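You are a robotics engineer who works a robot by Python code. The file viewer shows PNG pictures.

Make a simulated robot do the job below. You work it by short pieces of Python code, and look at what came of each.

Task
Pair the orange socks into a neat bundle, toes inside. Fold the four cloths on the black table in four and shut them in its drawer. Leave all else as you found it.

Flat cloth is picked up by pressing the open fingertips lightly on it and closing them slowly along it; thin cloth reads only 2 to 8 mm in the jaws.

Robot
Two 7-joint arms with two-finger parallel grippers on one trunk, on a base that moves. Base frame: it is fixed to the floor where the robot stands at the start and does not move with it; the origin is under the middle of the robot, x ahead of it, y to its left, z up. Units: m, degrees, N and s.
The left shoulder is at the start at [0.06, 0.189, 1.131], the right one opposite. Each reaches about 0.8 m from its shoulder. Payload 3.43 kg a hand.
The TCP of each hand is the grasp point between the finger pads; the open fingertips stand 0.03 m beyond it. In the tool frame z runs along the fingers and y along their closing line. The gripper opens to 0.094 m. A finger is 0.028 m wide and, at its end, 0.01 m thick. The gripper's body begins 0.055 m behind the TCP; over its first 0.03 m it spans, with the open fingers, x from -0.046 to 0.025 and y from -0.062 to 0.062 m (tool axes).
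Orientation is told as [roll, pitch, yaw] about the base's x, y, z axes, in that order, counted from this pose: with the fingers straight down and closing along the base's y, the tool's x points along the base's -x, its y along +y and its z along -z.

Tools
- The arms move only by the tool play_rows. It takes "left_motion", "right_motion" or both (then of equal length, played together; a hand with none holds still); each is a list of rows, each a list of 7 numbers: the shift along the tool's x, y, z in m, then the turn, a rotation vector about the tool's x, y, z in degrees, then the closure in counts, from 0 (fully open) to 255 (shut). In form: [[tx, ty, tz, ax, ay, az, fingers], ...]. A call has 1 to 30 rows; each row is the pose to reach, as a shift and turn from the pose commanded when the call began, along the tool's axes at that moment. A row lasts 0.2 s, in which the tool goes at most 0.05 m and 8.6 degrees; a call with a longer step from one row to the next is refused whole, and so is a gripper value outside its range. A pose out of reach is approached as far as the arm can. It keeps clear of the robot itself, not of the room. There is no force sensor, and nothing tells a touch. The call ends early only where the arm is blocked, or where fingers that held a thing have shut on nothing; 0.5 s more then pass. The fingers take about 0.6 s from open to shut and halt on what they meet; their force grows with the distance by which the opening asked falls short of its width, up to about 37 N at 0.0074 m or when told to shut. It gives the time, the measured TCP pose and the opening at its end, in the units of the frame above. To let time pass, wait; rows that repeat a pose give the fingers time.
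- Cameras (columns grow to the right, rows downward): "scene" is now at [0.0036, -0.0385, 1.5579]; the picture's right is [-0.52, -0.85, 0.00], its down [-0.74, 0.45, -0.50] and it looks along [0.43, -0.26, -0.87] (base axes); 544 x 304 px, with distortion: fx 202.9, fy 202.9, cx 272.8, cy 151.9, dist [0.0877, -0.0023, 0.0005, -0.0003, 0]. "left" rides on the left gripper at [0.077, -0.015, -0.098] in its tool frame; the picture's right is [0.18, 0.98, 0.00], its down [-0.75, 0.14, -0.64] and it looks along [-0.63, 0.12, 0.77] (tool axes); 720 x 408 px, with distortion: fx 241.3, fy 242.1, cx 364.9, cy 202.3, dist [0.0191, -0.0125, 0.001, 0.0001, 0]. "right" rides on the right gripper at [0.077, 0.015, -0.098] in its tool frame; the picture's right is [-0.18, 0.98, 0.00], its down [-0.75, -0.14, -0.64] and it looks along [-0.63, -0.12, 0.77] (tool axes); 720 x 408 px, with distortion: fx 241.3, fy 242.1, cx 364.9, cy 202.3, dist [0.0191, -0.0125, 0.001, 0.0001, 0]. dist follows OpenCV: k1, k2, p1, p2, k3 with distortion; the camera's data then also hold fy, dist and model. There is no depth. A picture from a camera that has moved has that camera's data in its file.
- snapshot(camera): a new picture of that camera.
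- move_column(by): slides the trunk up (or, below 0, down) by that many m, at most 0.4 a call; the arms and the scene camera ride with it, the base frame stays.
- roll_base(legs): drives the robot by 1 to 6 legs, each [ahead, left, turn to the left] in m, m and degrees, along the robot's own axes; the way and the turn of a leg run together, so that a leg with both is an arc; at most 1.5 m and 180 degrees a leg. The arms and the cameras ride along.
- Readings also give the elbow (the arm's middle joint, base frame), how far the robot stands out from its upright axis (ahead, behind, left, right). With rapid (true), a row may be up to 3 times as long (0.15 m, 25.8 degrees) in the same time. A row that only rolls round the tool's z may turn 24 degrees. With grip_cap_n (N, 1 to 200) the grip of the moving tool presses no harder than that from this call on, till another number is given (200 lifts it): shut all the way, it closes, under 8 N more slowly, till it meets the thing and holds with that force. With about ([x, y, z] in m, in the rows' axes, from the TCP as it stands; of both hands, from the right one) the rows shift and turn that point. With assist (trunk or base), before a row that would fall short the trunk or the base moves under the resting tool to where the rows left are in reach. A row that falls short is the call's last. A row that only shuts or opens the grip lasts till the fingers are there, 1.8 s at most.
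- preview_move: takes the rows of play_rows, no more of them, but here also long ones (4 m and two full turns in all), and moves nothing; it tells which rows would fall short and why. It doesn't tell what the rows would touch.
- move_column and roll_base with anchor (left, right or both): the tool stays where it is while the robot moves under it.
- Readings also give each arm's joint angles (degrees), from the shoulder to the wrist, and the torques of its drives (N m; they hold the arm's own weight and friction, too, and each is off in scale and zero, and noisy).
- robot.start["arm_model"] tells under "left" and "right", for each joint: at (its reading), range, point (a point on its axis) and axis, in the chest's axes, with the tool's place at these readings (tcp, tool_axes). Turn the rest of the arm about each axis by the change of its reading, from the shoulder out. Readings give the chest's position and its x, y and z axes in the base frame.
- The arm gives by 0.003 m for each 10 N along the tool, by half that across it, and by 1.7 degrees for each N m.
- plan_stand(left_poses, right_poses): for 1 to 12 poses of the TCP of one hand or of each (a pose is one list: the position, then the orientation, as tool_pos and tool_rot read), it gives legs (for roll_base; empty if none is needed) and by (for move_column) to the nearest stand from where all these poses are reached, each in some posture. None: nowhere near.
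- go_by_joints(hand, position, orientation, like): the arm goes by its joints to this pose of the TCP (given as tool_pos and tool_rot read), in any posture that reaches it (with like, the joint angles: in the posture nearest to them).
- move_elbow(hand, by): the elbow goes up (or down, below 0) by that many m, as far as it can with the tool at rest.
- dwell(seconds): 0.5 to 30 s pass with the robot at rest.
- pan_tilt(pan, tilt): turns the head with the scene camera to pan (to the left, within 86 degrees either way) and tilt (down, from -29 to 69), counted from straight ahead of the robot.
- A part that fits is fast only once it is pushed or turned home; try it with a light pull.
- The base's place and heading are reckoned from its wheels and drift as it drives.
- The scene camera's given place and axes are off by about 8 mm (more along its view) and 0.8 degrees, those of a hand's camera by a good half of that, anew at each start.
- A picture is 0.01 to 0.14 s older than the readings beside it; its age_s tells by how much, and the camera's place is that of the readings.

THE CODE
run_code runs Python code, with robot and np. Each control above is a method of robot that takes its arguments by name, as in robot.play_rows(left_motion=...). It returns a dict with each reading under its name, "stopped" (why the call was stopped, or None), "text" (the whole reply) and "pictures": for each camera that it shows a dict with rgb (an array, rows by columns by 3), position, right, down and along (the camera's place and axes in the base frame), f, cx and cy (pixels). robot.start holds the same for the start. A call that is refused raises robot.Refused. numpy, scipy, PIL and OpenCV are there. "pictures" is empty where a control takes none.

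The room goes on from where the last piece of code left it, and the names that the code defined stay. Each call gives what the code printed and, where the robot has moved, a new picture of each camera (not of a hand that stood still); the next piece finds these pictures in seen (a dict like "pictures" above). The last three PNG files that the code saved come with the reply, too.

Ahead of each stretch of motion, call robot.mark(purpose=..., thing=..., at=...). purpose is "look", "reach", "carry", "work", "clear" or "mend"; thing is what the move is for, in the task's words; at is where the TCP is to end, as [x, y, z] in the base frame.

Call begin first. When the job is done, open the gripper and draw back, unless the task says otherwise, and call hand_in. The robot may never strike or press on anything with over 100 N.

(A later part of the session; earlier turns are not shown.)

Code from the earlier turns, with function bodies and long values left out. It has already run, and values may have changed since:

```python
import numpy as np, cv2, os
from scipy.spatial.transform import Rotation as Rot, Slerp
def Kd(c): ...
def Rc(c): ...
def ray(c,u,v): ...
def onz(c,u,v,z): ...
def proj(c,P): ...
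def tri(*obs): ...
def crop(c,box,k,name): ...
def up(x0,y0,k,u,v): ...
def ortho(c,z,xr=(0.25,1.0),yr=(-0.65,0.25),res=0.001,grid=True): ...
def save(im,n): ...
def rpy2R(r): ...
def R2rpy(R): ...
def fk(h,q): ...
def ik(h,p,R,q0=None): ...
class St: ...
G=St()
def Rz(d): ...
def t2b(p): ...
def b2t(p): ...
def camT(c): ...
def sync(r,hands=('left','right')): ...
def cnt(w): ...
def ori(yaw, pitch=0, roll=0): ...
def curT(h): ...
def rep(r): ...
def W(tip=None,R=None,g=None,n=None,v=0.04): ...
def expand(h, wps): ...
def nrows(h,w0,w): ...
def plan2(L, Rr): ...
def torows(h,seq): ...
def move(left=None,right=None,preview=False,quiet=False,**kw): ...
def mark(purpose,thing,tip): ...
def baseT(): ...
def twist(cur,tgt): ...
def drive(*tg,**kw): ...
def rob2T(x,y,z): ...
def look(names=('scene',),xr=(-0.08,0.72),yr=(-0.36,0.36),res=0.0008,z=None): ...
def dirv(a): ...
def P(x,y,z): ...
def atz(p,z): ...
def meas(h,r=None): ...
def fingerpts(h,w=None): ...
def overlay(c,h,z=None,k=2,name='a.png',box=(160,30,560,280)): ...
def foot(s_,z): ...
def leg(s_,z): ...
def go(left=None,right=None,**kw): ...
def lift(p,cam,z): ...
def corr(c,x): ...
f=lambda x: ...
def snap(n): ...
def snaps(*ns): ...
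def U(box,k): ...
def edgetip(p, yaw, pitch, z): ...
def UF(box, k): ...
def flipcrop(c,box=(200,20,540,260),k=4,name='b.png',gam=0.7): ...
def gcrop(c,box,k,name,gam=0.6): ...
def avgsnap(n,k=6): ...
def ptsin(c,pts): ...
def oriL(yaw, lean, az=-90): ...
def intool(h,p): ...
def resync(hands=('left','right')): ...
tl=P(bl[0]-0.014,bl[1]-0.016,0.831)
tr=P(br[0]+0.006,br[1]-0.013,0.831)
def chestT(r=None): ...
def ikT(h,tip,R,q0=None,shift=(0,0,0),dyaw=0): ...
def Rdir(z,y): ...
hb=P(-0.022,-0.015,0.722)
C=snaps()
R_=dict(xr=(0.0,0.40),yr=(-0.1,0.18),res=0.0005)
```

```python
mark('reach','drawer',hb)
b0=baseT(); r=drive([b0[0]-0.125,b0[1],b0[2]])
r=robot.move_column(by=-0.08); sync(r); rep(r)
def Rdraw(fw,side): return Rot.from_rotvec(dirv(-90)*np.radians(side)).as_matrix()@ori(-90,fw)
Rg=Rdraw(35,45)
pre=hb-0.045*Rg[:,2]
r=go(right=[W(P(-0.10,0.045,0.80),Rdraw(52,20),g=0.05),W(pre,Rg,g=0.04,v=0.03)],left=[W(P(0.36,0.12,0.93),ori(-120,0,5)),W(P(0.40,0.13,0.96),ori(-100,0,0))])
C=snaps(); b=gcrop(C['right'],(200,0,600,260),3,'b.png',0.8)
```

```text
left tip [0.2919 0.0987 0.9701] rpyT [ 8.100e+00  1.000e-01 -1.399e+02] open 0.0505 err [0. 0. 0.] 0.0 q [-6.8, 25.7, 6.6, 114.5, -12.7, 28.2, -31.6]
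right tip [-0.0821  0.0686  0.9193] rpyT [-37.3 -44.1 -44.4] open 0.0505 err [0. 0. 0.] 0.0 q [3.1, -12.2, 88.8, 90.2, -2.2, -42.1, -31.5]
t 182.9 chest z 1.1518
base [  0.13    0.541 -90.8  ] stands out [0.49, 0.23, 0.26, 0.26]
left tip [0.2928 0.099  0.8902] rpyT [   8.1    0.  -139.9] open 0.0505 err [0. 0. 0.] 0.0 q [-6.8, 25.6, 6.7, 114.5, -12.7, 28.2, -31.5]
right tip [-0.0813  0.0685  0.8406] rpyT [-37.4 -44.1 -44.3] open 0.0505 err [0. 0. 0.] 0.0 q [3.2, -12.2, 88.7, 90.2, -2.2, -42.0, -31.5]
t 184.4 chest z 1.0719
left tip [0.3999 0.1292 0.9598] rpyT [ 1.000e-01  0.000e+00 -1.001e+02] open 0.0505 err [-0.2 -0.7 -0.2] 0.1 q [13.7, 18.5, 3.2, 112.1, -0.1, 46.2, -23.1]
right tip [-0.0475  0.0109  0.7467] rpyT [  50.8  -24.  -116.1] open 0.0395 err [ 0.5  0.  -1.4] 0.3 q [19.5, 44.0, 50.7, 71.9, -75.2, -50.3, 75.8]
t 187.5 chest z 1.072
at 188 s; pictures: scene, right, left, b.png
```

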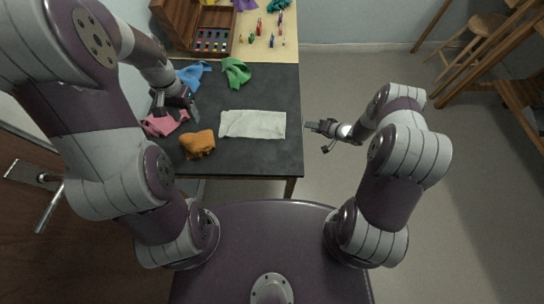

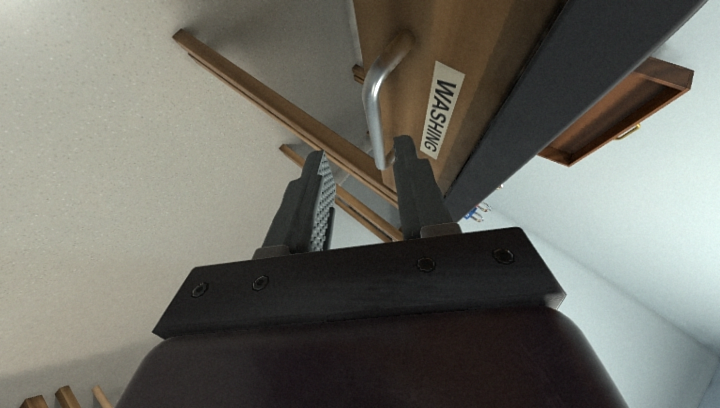

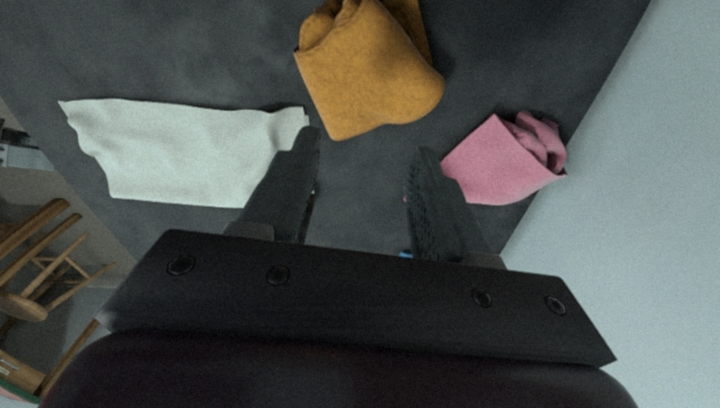

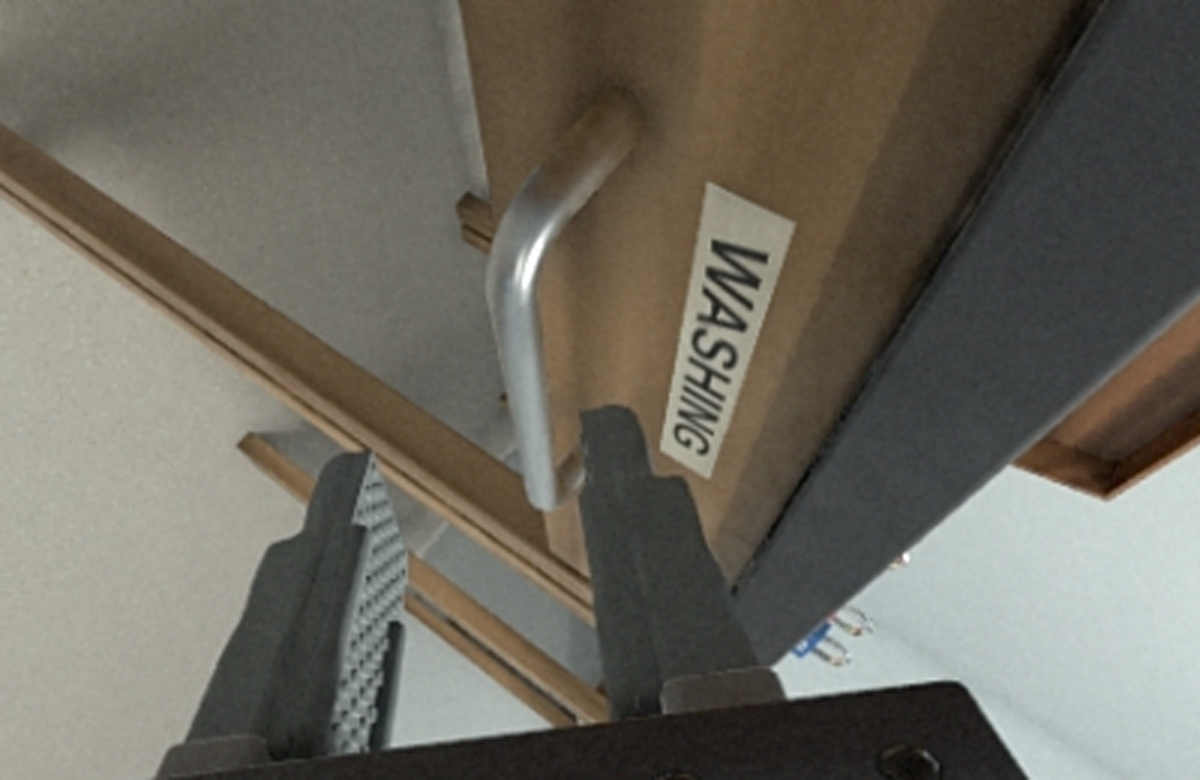

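```python
c=C['right']; print(c['position'])
print('top edge',onz(c,*b(1200,290),0.821),onz(c,*b(775,665),0.821))
def onu(c,u,v,U0):
    o,r=ray(c,u,v); return o+r*(U0-o[0])/r[0]
for z in (0.715,0.722,0.73):
    print(z,onz(c,*b(513,290),z).round(4),onz(c,*b(541,490),z).round(4),'post',onz(c,*b(618,115),z).round(4))
print('top bottom edge',onu(c,*b(1105,0),0.0),onu(c,*b(735,592),0.0))
for U0 in (0.01,0.02): print('front bottom',onu(c,*b(458,0),U0),onu(c,*b(548,545),U0),'label',onu(c,*b(710,183),U0),onu(c,*b(660,450),U0))
print('left cam edge',[onz(C['left'],*p,0.821).round(3) for p in [(0,85),(140,258),(575,120),(652,0)]])
# bar width in px -> distance
print(np.linalg.norm(np.array(b(490,300))-np.array(b(535,300))))
```

```text
[-0.08157147  0.14649214  0.8002    ]
top edge [0.01628476 0.05430379 0.821     ] [ 0.00120224 -0.15109899  0.821     ]
0.715 [-0.0034  0.0026  0.715 ] [-0.0076 -0.1038  0.715 ] post [0.0367 0.0163 0.715 ]
0.722 [-0.0098  0.0144  0.722 ] [-0.0137 -0.0832  0.722 ] post [0.027 0.027 0.722]
0.73 [-0.0171  0.028   0.73  ] [-0.0206 -0.0597  0.73  ] post [0.0159 0.0392 0.73  ]
top bottom edge [1.38777878e-17 9.11684360e-02 7.93391026e-01] [ 0.         -0.09990175  0.79329788]
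front bottom [0.01       0.05271615 0.69993767] [ 0.01       -0.24555757  0.69086276] label [0.01       0.04142092 0.75344872] [ 0.01       -0.05834932  0.7519119 ]
front bottom [0.02       0.0424754  0.68898859] [ 0.02       -0.28837109  0.67892266] label [0.02       0.02994669 0.74834327] [ 0.02       -0.08071889  0.74663863]
left cam edge [array([0.01 , 0.139, 0.821]), array([ 0.001, -0.153,  0.821]), array([0.636, 0.102, 0.821]), array([0.647, 0.209, 0.821])]
15.0
at 188 s; pictures: none, as the robot has not moved
```

```python
hb=P(-0.019,-0.012,0.73); Rg=Rdraw(35,57)
tg=hb+0.016*Rg[:,2]
for sx in (-0.046,0.025): print((tg-0.085*Rg[:,2]+0.062*Rg[:,1]+sx*Rg[:,0]).round(3))
for sx in (-0.014,0.014): print((tg+0.023*Rg[:,1]+sx*Rg[:,0]).round(3))
print(ikT('right',tg+P(-0.28,0,0),Rg))
mark('reach','drawer',tg)
r=go(right=[W(hb-0.022*Rg[:,2],Rg,g=0.026,v=0.015),W(tg,v=0.012),W(g=0.0,n=1)])
C=snaps('right'); b=gcrop(C['right'],(200,0,600,260),3,'b.png',0.8); print(r['right_joint torques'])
```

```text
[-0.055 -0.01   0.827]
[-0.021  0.048  0.805]
[-0.002 -0.033  0.747]
[ 0.011 -0.01   0.738]
(array([  46.,  109.,   -6.,   22., -115.,  -80.,  125.]), np.float64(0.0), np.float64(0.0))
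left tip [0.4005 0.1302 0.96  ] rpyT [ 1.000e-01  0.000e+00 -1.002e+02] open 0.0505 err [0.5 0.2 0. ] 0.2 q [13.7, 18.5, 3.2, 112.0, -0.1, 46.2, -23.2]
right tip [-0.0073 -0.0205  0.7247] rpyT [  62.1  -18.  -120.2] open 0.0134 err [0.6 0.6 1.9] 0.3 q [15.9, 59.6, 44.0, 61.0, -75.1, -58.5, 86.4]
t 189.9 chest z 1.0719
[0.47, -10.49, -5.74, -1.35, 0.01, 0.61, -0.03]
at 190 s; pictures: scene, right, b.png
```

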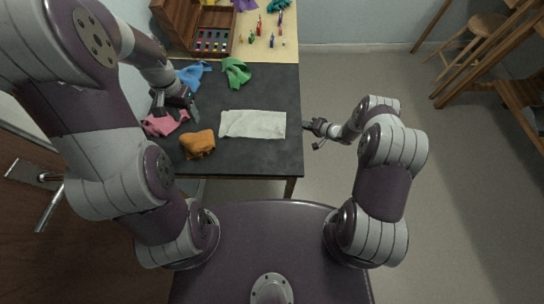

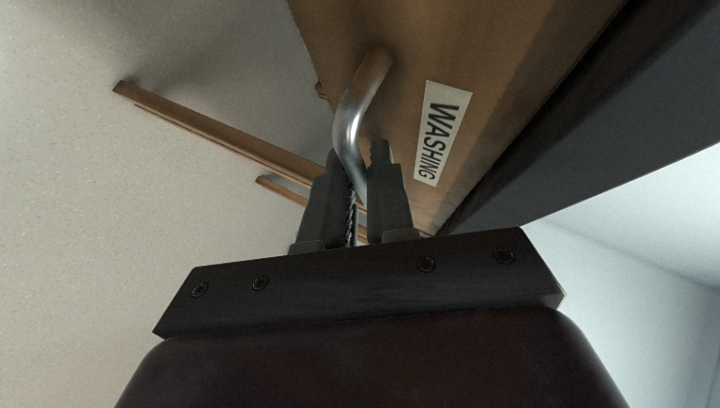

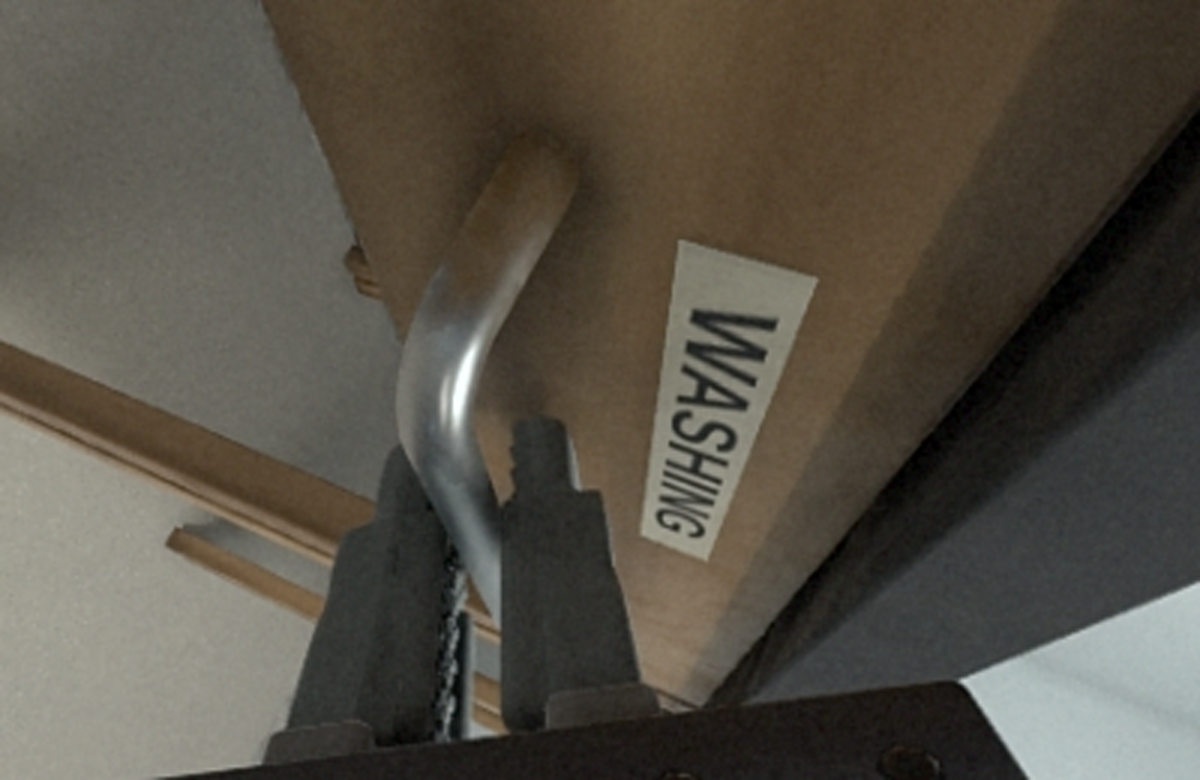

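```python
dp=P(-1,0.022,0); tg=tg+P(0,0,0.001)
mark('work','drawer',tg+dp*0.27)
r=go(right=[W(tg+dp*0.03,v=0.008)]); print(r['right_joint torques'])
e=np.linalg.norm(np.array(r['right_tool_pos'])-G.cmd['right'][0])
if e<0.005 and r['right_opening']>0.008:
    r=go(right=[W(tg+dp*0.2,v=0.022)]); print(r['right_joint torques'])
C=snaps('scene'); a=gcrop(C['scene'],(240,60,420,200),6,'a.png',0.9)
```

```text
left tip [0.4009 0.1302 0.96  ] rpyT [ 1.000e-01  0.000e+00 -1.001e+02] open 0.0505 err [0.9 0.2 0. ] 0.1 q [13.7, 18.5, 3.2, 112.0, -0.1, 46.2, -23.2]
right tip [-0.0347 -0.0192  0.7247] rpyT [  62.1  -17.8 -120.1] open 0.0134 err [3.1 1.1 0.9] 0.5 q [19.8, 61.2, 41.9, 60.1, -80.1, -59.4, 88.5]
t 191.0 chest z 1.0718
[3.3, -13.18, -7.72, -3.11, 0.98, 0.89, -0.16]
left tip [0.4004 0.1311 0.9604] rpyT [ 1.000e-01 -1.000e-01 -1.001e+02] open 0.0505 err [0.4 1.2 0.4] 0.2 q [13.7, 18.6, 3.2, 112.0, -0.1, 46.2, -23.2]
right tip [-0.2054 -0.0123  0.7259] rpyT [  61.8  -16.8 -119.9] open 0.0097 err [2.4 4.  2.3] 1.5 q [39.4, 78.2, 23.0, 45.7, -106.6, -68.4, 107.0]
t 192.9 chest z 1.0719
[1.64, -16.35, -9.79, -4.96, 1.75, 1.98, -0.47]
at 193 s; pictures: scene, right, a.png
```

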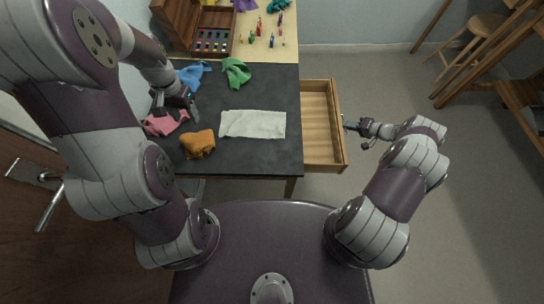

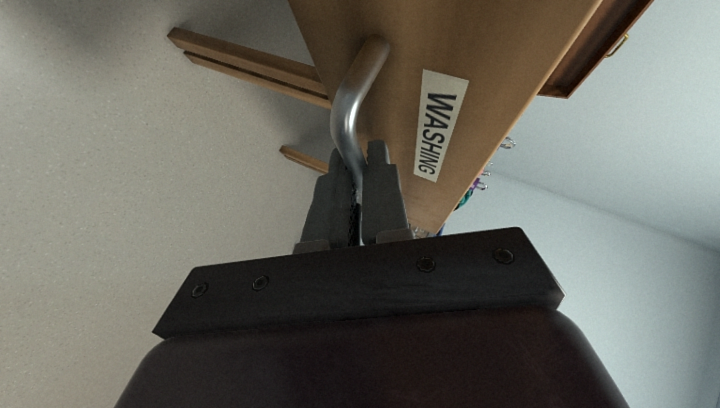

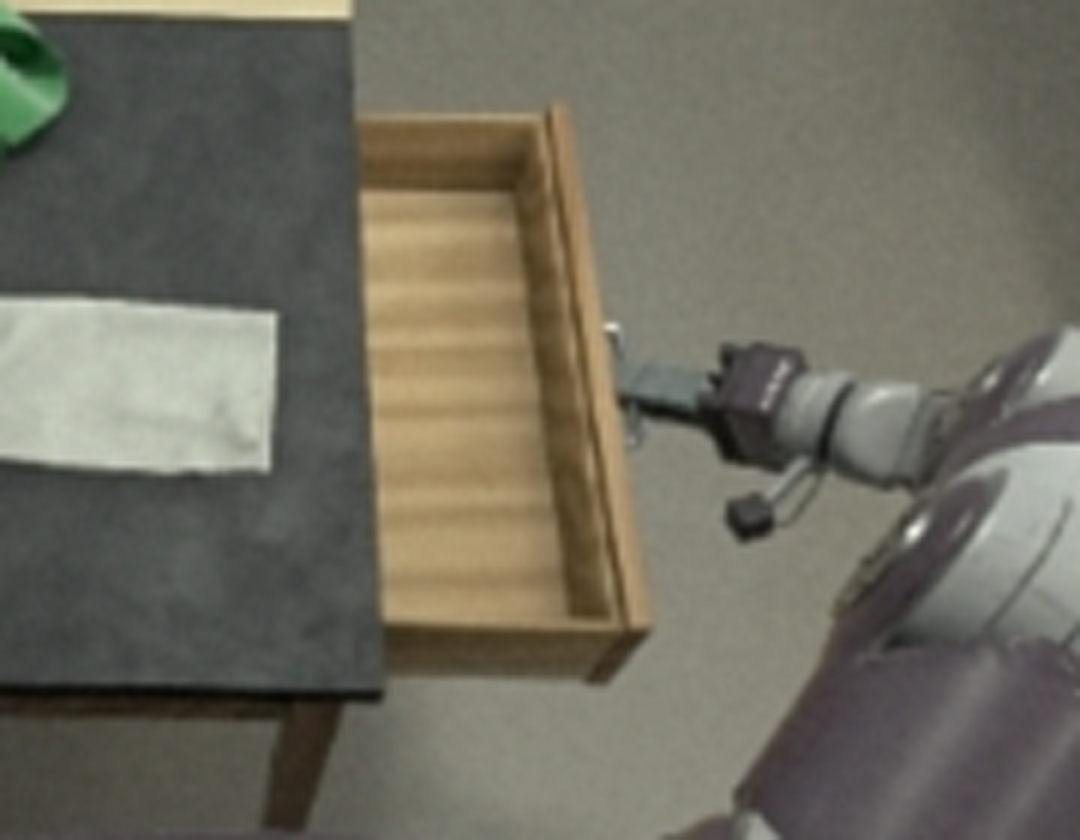

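```python
t2=tg+dp*0.2+P(0,0.004,0.002)
r=go(right=[W(t2+P(-0.045,0.002,0),v=0.015)]); print(r['right_joint torques'])
e=np.linalg.norm(np.array(r['right_tool_pos'])-G.cmd['right'][0])
if e<0.005 and r['right_opening']>0.007:
    r=go(right=[W(t2+P(-0.085,0.0035,0),v=0.015)]); print(r['right_joint torques'])
C=snaps('scene'); a=gcrop(C['scene'],(240,60,420,200),6,'a.png',0.9)
```

```text
left tip [0.4004 0.1297 0.9599] rpyT [ 1.000e-01  0.000e+00 -1.001e+02] open 0.0505 err [ 0.4 -0.3 -0.1] 0.1 q [13.7, 18.4, 3.1, 112.1, -0.1, 46.2, -23.2]
right tip [-0.2496 -0.0102  0.7258] rpyT [  61.6  -17.  -120.1] open 0.0097 err [3.3 0.2 0.2] 1.3 q [43.5, 85.4, 16.0, 38.9, -111.5, -72.6, 112.6]
t 194.1 chest z 1.0718
[3.23, -16.88, -9.09, -3.86, 0.66, 0.68, -0.41]
left tip [0.4002 0.1304 0.9603] rpyT [ 1.000e-01  0.000e+00 -1.001e+02] open 0.0505 err [0.1 0.4 0.3] 0.1 q [13.7, 18.4, 3.2, 112.1, -0.1, 46.2, -23.2]
right tip [-0.2909 -0.0083  0.7255] rpyT [  61.9  -16.7 -120.1] open 0.0097 err [ 1.9  0.5 -0.2] 1.5 q [46.8, 100.5, 2.4, 25.7, -116.2, -79.8, 122.9]
t 195.0 chest z 1.0721
[1.97, -16.77, -10.11, -5.14, 0.83, 0.82, -0.63]
at 195 s; pictures: scene, right, a.png
```

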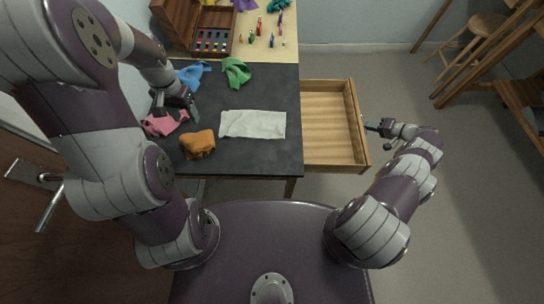

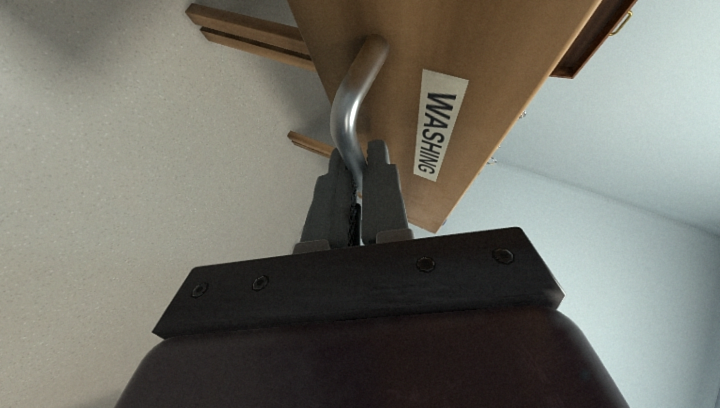

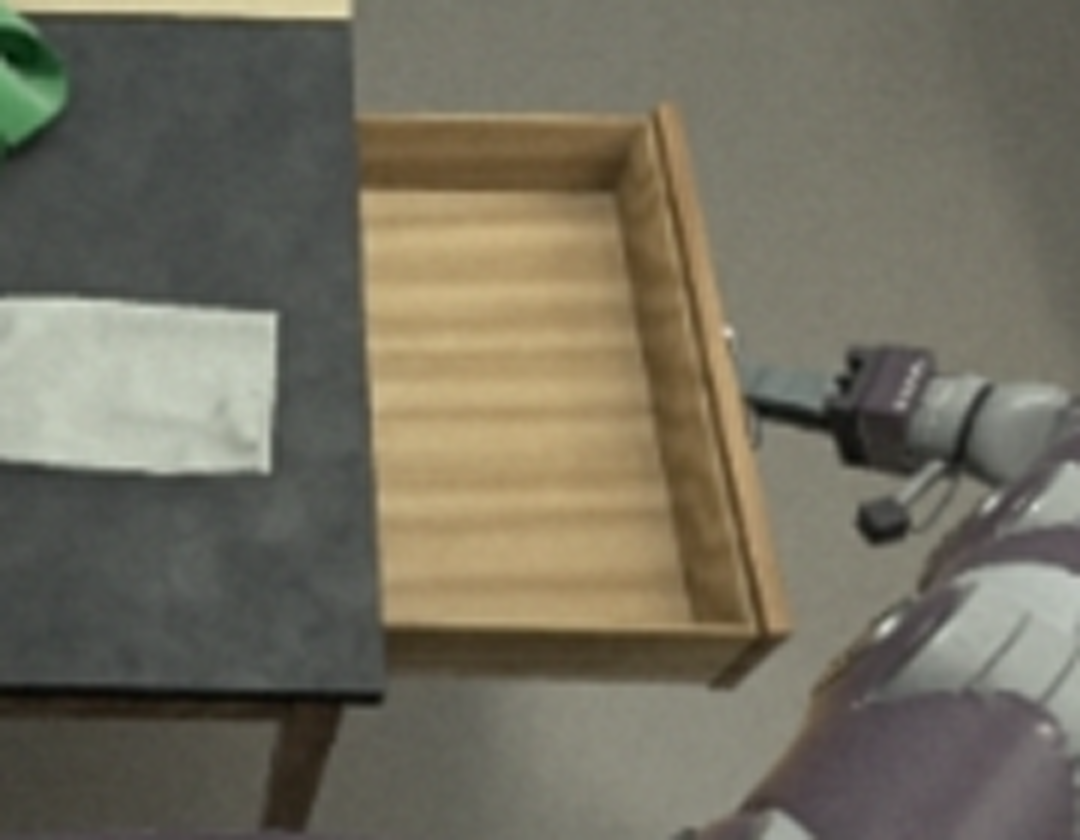

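```python
c=C['scene']
for zt_ in (0.775,0.785):
    top=onz(c,*a(648,125),zt_); print('top corner',top.round(3),'near top',onz(c,*a(750,622),zt_).round(3),onz(c,*a(385,624),zt_).round(3))
for z in (0.69,0.70,0.71): print(z,onz(c,*a(615,190),z).round(3),onz(c,*a(690,620),z).round(3))
print('table corners',onz(c,*a(383,690),0.821),onz(c,*a(353,22),0.821))
G.handle=(curT('right')[0]+0.03*curT('right')[1][:,2],curT('right')[1])
tnow=G.handle[0]
mark('clear','drawer',P(-0.28,0.05,0.86))
r=go(right=[W(g=0.03,n=1),W(tnow-0.035*Rg[:,2]+P(0,0.004,0),v=0.02),W(P(-0.31,0.07,0.85),Rdraw(48,25),v=0.04),W(P(-0.10,0.06,0.92),oriL(-92,35,-92),v=0.045),W(P(0.19,0.06,0.90),ori(-93,0),g=0.05,v=0.045)],preview=False)
C=snaps(); R_=dict(xr=(0.0,0.40),yr=(-0.1,0.18),res=0.0005)
save(np.hstack([ortho(C['left'],0.825,**R_),ortho(C['right'],0.825,**R_),ortho(c,0.825,**R_)]),'b.png')
```

```text
top corner [-0.261 -0.238  0.775] near top [-0.247  0.211  0.775] [-0.008  0.21   0.775]
top corner [-0.256 -0.227  0.785] near top [-0.242  0.216  0.785] [-0.006  0.215  0.785]
0.69 [-0.263 -0.25   0.69 ] [-0.247  0.171  0.69 ]
0.7 [-0.258 -0.24   0.7  ] [-0.243  0.176  0.7  ]
0.71 [-0.254 -0.231  0.71 ] [-0.238  0.18   0.71 ]
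table corners [0.00576659 0.27478033 0.821     ] [-0.01761014 -0.30937948  0.821     ]
left tip [0.4012 0.1297 0.9597] rpyT [   0.     0.  -100.1] open 0.0505 err [ 1.2 -0.3 -0.3] 0.1 q [13.7, 17.7, 4.4, 111.4, -0.1, 46.4, -23.2]
right tip [0.1906 0.0595 0.8986] rpyT [ -0.1  -0.2 -92.8] open 0.0497 err [ 0.6 -0.4 -1.4] 0.3 q [-31.0, 51.4, -10.4, 85.5, -0.2, 53.3, 33.4]
t 200.3 chest z 1.0716
at 200 s; pictures: scene, right, b.png
```

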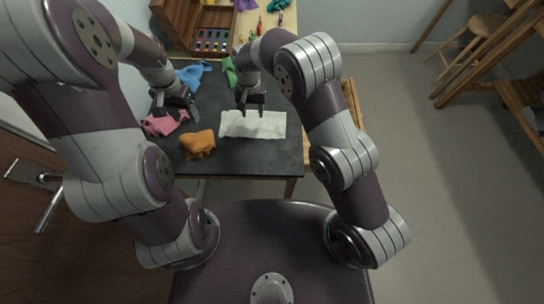

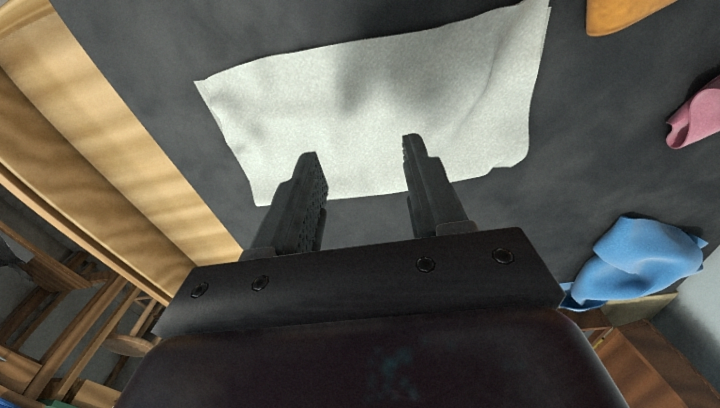

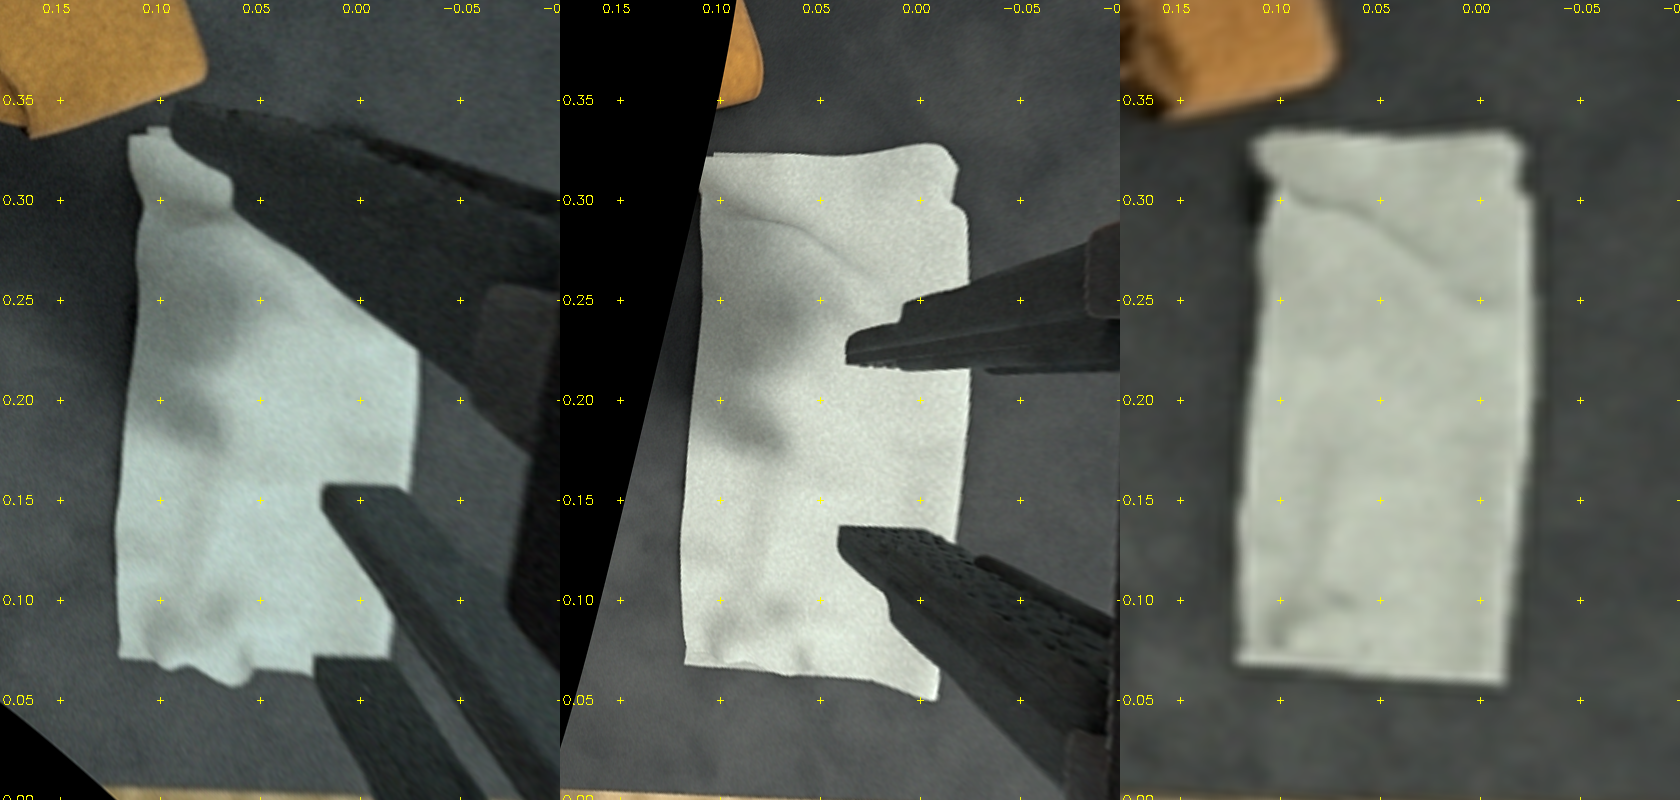

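```python
pc=P(0.193,0.044,0.821)
mark('work','white cloth',pc)
r=go(right=[W(pc+P(0,0,0.012),ori(-92.5),g=0.052,v=0.025),W(pc,v=0.006)])
r=go(right=[W(g=0.014,n=7),W(g=0.0,n=1)])
r=go(right=[W(pc+P(0,0,0.05),v=0.015)])
C=snaps(); gcrop(C['left'],(40,40,340,240),4,'a.png',0.9); gcrop(C['right'],(200,0,600,260),3,'b.png',0.9)
```

```text
left tip [0.4011 0.1302 0.9597] rpyT [   0.     0.  -100.1] open 0.0505 err [ 1.1  0.2 -0.3] 0.1 q [13.7, 17.8, 4.5, 111.3, -0.1, 46.3, -23.2]
right tip [0.1934 0.0426 0.8231] rpyT [ -0.1  -0.1 -92.4] open 0.0517 err [ 0.4 -1.4  2.1] 0.2 q [-30.3, 60.9, -7.6, 79.2, -0.2, 47.3, 32.2]
t 201.9 chest z 1.0716
left tip [0.4011 0.13   0.9599] rpyT [ 1.000e-01  0.000e+00 -1.001e+02] open 0.0505 err [ 1.  -0.  -0.1] 0.1 q [13.7, 17.8, 4.4, 111.3, -0.1, 46.4, -23.2]
right tip [0.1937 0.0424 0.8231] rpyT [ -0.1  -0.3 -92.6] open 0.0087 err [ 0.7 -1.4  2.1] 0.3 q [-30.4, 60.7, -7.5, 79.4, -0.3, 47.1, 32.5]
t 209.9 chest z 1.0715
left tip [0.4013 0.1297 0.9598] rpyT [   0.     0.  -100.1] open 0.0505 err [ 1.3 -0.3 -0.2] 0.1 q [13.7, 17.7, 4.4, 111.4, -0.1, 46.4, -23.2]
right tip [0.1931 0.044  0.8697] rpyT [ -0.2   0.  -92.6] open 0.0084 err [ 0.2  0.  -1.3] 0.2 q [-30.4, 56.0, -8.7, 80.2, -0.2, 52.5, 32.6]
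t 211.9 chest z 1.0716
at 212 s; pictures: scene, right, a.png, b.png
```

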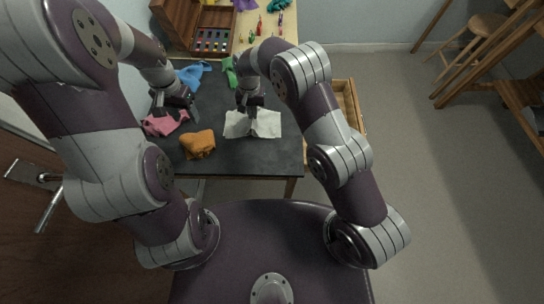

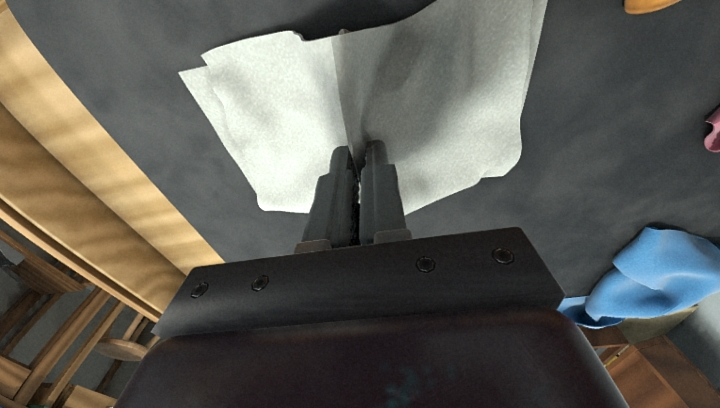

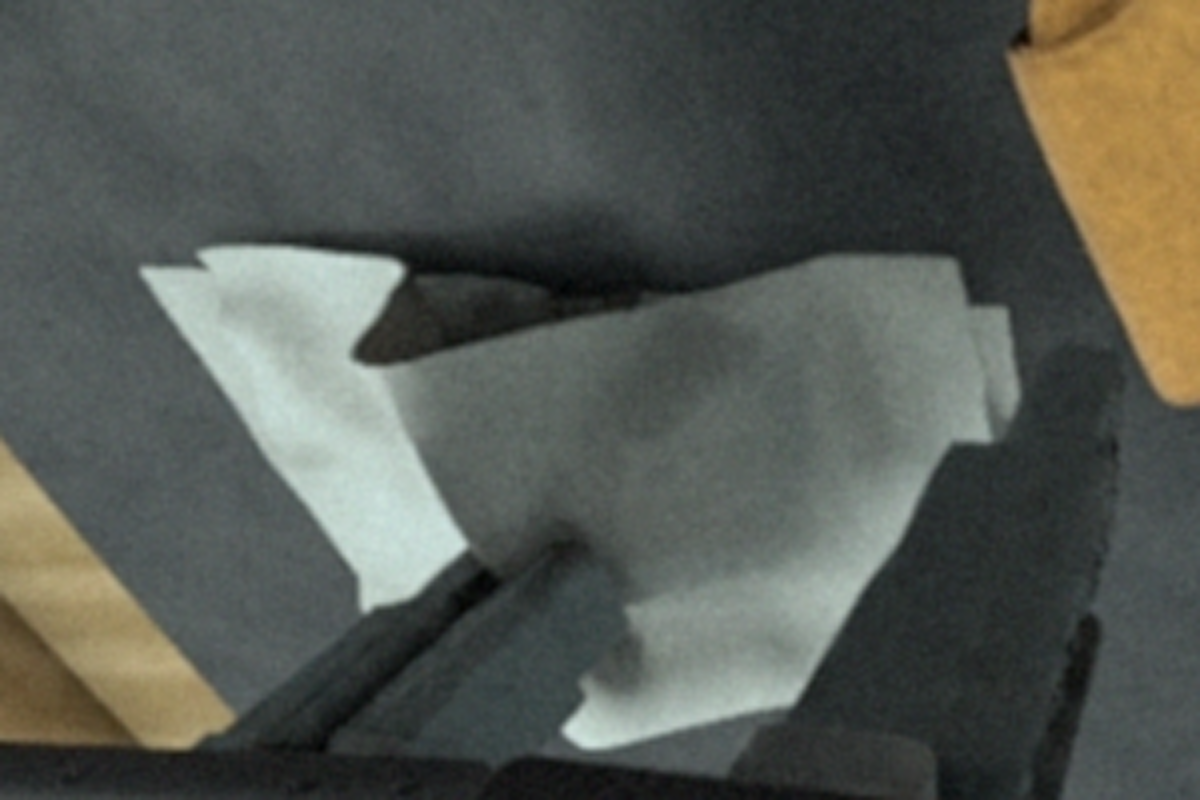

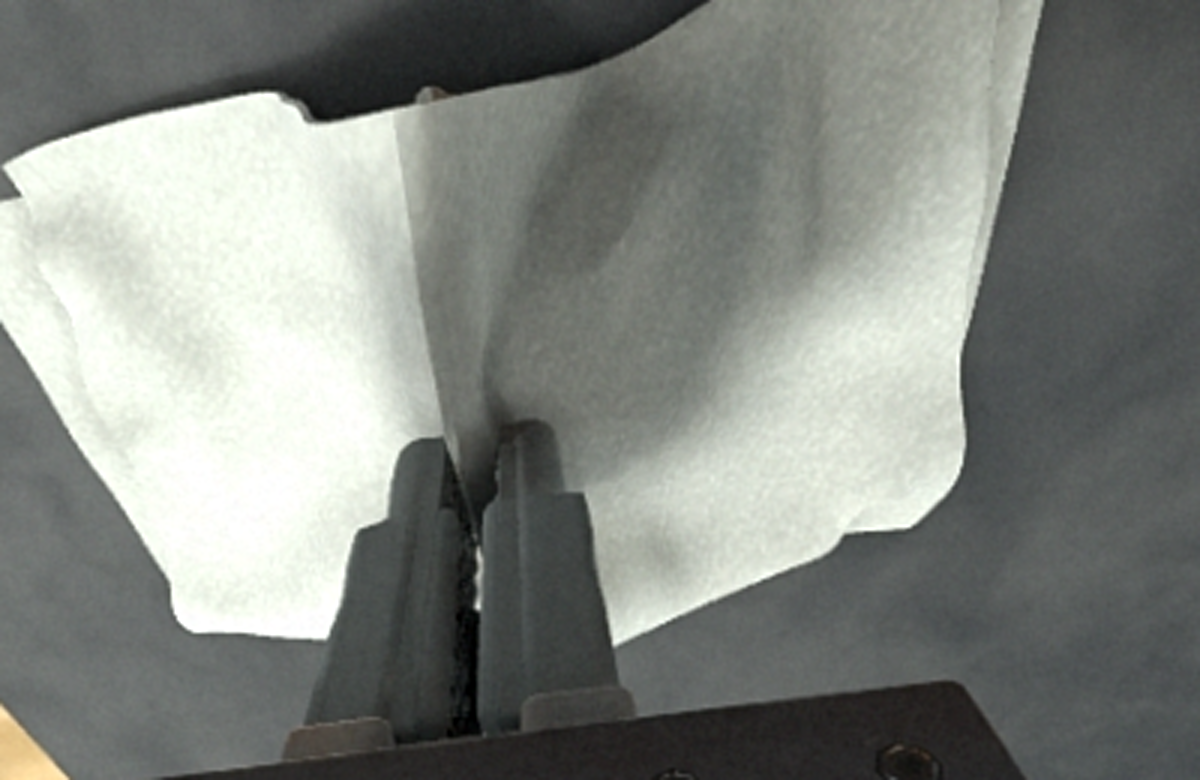

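```python
r=go(right=[W(P(0.185,0.06,0.93),oriL(-92.5,8,-70),v=0.015)])
C=snaps(); gcrop(C['left'],(40,40,340,240),4,'a.png',0.9); gcrop(C['right'],(200,0,600,260),3,'b.png',0.9)
```

```text
left tip [0.401  0.13   0.9599] rpyT [   0.     0.  -100.1] open 0.0505 err [ 1.  -0.  -0.1] 0.1 q [13.7, 17.8, 4.4, 111.4, -0.1, 46.4, -23.2]
right tip [0.1849 0.061  0.9292] rpyT [  2.9  -7.2 -92.8] open 0.0084 err [-0.1  0.9 -0.8] 0.3 q [-31.2, 41.8, -7.5, 93.8, -2.1, 44.4, 34.6]
t 213.3 chest z 1.0716
at 213 s; pictures: scene, right, a.png, b.png
```

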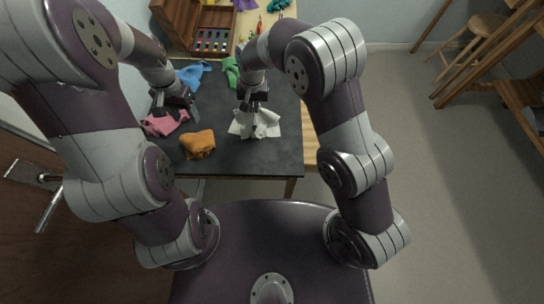

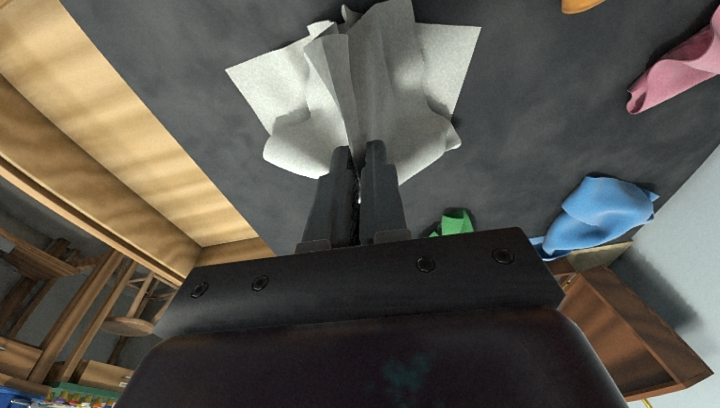

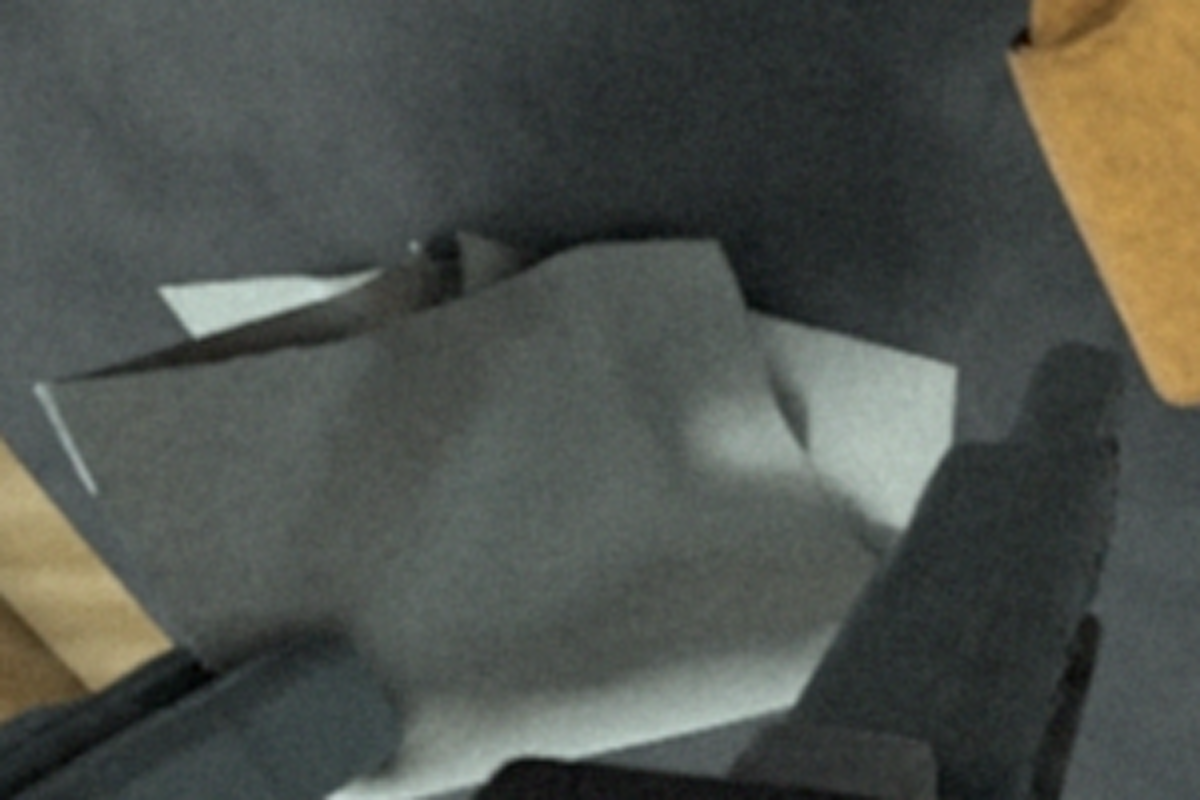

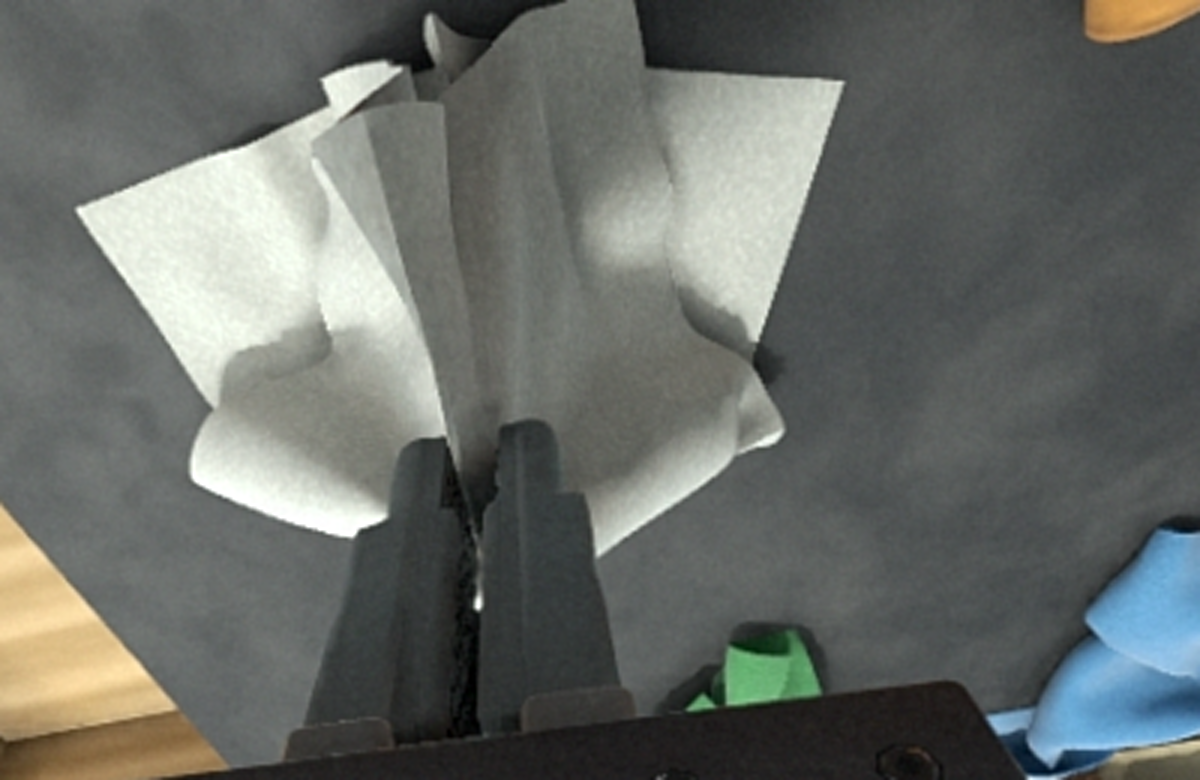

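```python
mark('mend','white cloth',pc)
r=go(right=[W(pc+P(0,0,0.05),ori(-92.5),v=0.012),W(pc+P(0,0,0.008),v=0.012)])
C=snaps(); gcrop(C['left'],(40,40,340,240),4,'a.png',0.9); gcrop(C['right'],(160,0,600,260),3,'b.png',0.9)
```

```text
left tip [0.4012 0.1298 0.9597] rpyT [   0.     0.  -100.1] open 0.0505 err [ 1.2 -0.2 -0.3] 0.1 q [13.7, 17.7, 4.4, 111.4, -0.1, 46.3, -23.2]
right tip [0.1928 0.0445 0.8279] rpyT [ -0.1  -0.  -92.7] open 0.0084 err [-0.1  0.5 -1.1] 0.2 q [-30.4, 58.8, -5.5, 79.1, -0.1, 47.5, 32.5]
t 216.0 chest z 1.0717
at 216 s; pictures: scene, right, a.png, b.png
```

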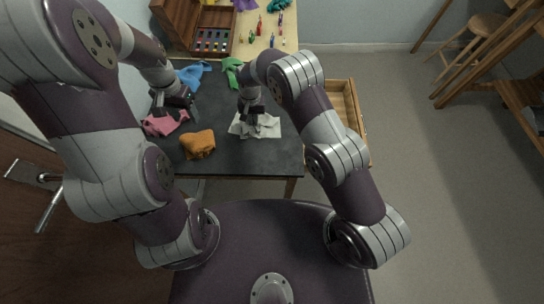

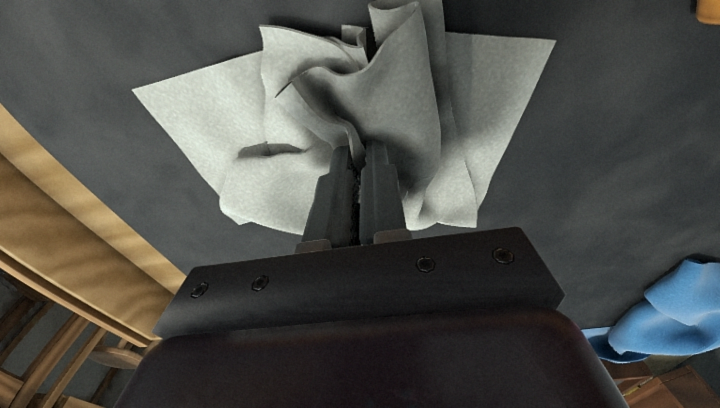

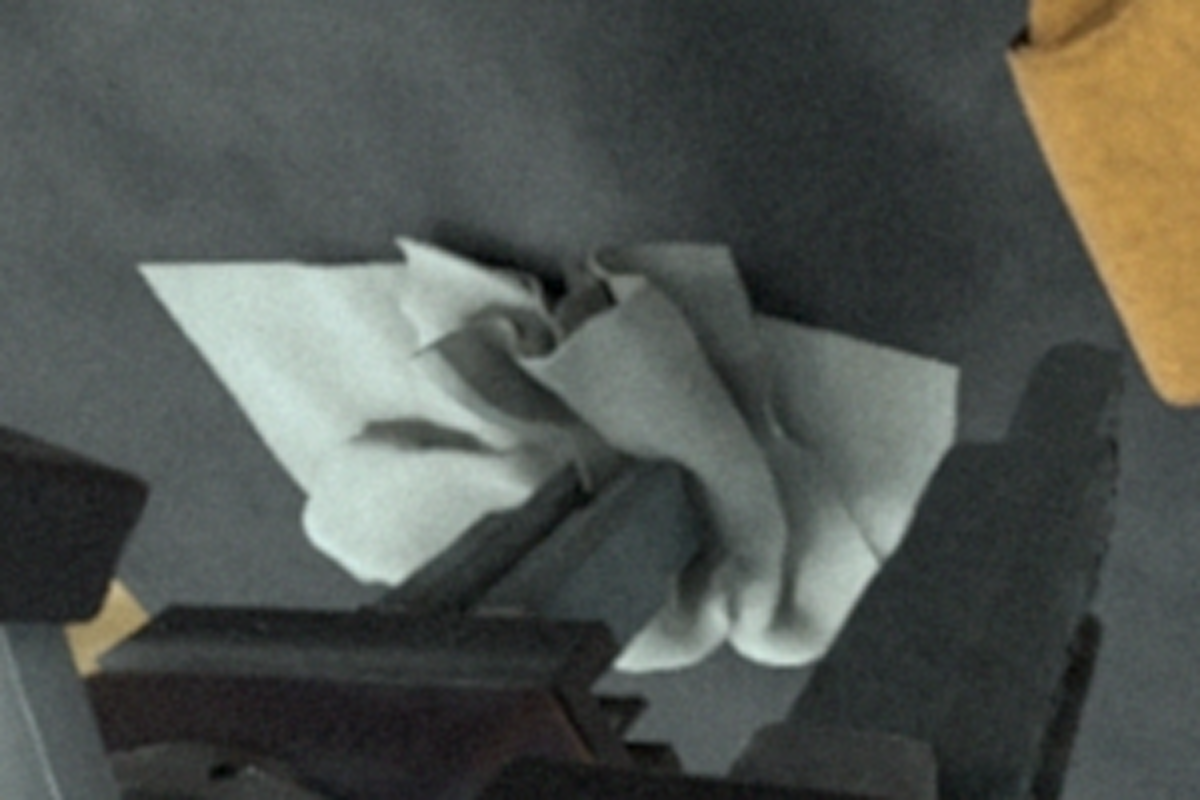

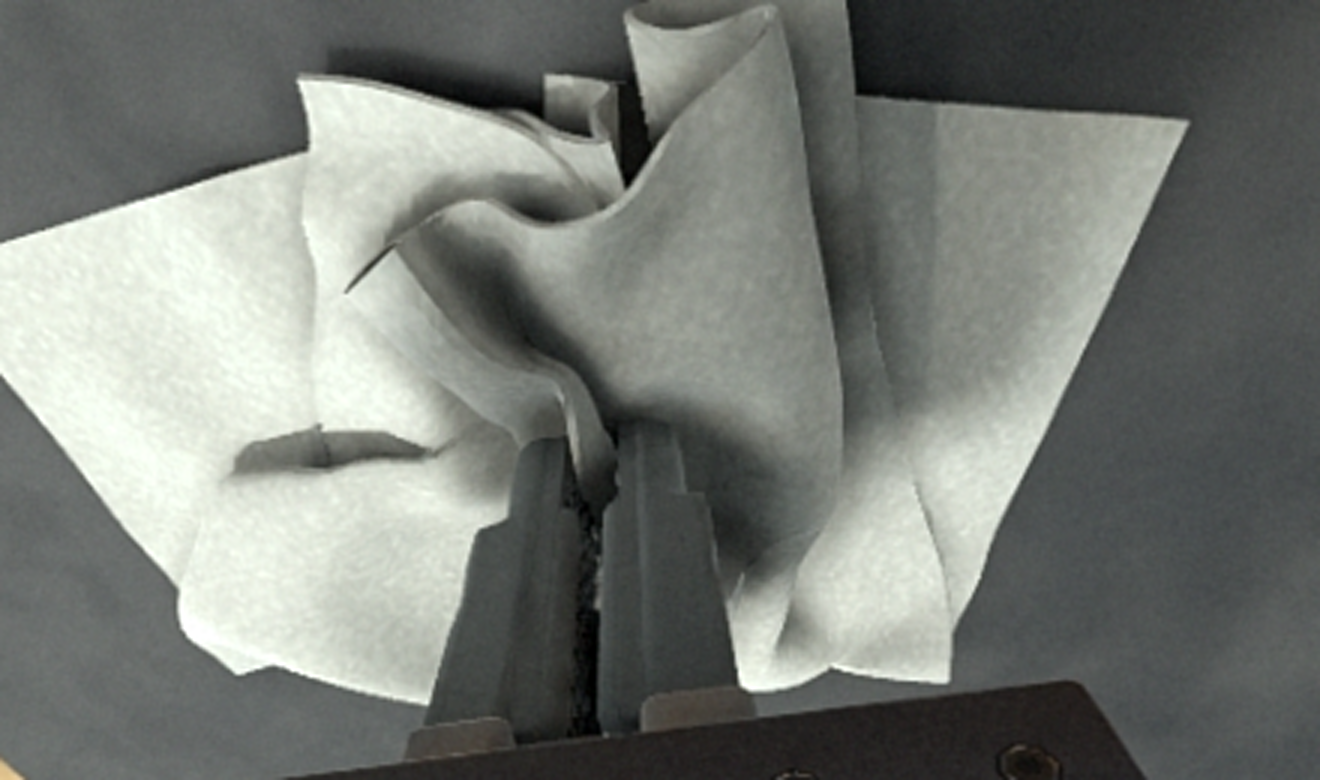

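```python
mark('mend','white cloth',P(0.12,0.1,0.92))
r=go(right=[W(g=0.025,n=2),W(pc+P(0,0,0.06),v=0.02),W(P(0.10,0.09,0.915),ori(-92,3),g=0.02,v=0.035)])
C=snaps(); R_=dict(xr=(0.04,0.36),yr=(-0.06,0.18),res=0.0004)
save(np.hstack([ortho(C['left'],0.826,**R_),ortho(C['right'],0.826,**R_),ortho(C['scene'],0.826,**R_)]),'b.png')
```

```text
left tip [0.4011 0.1294 0.9596] rpyT [ 0.000e+00  1.000e-01 -1.001e+02] open 0.0505 err [ 1.1 -0.6 -0.4] 0.1 q [13.7, 17.8, 4.4, 111.3, -0.1, 46.4, -23.2]
right tip [0.1004 0.09   0.9141] rpyT [ -0.2  -2.9 -92. ] open 0.0195 err [ 0.5 -0.1 -0.9] 0.2 q [-23.3, 33.9, -2.0, 104.0, -2.1, 41.5, 26.3]
t 223.5 chest z 1.0716
at 224 s; pictures: scene, right, b.png
```

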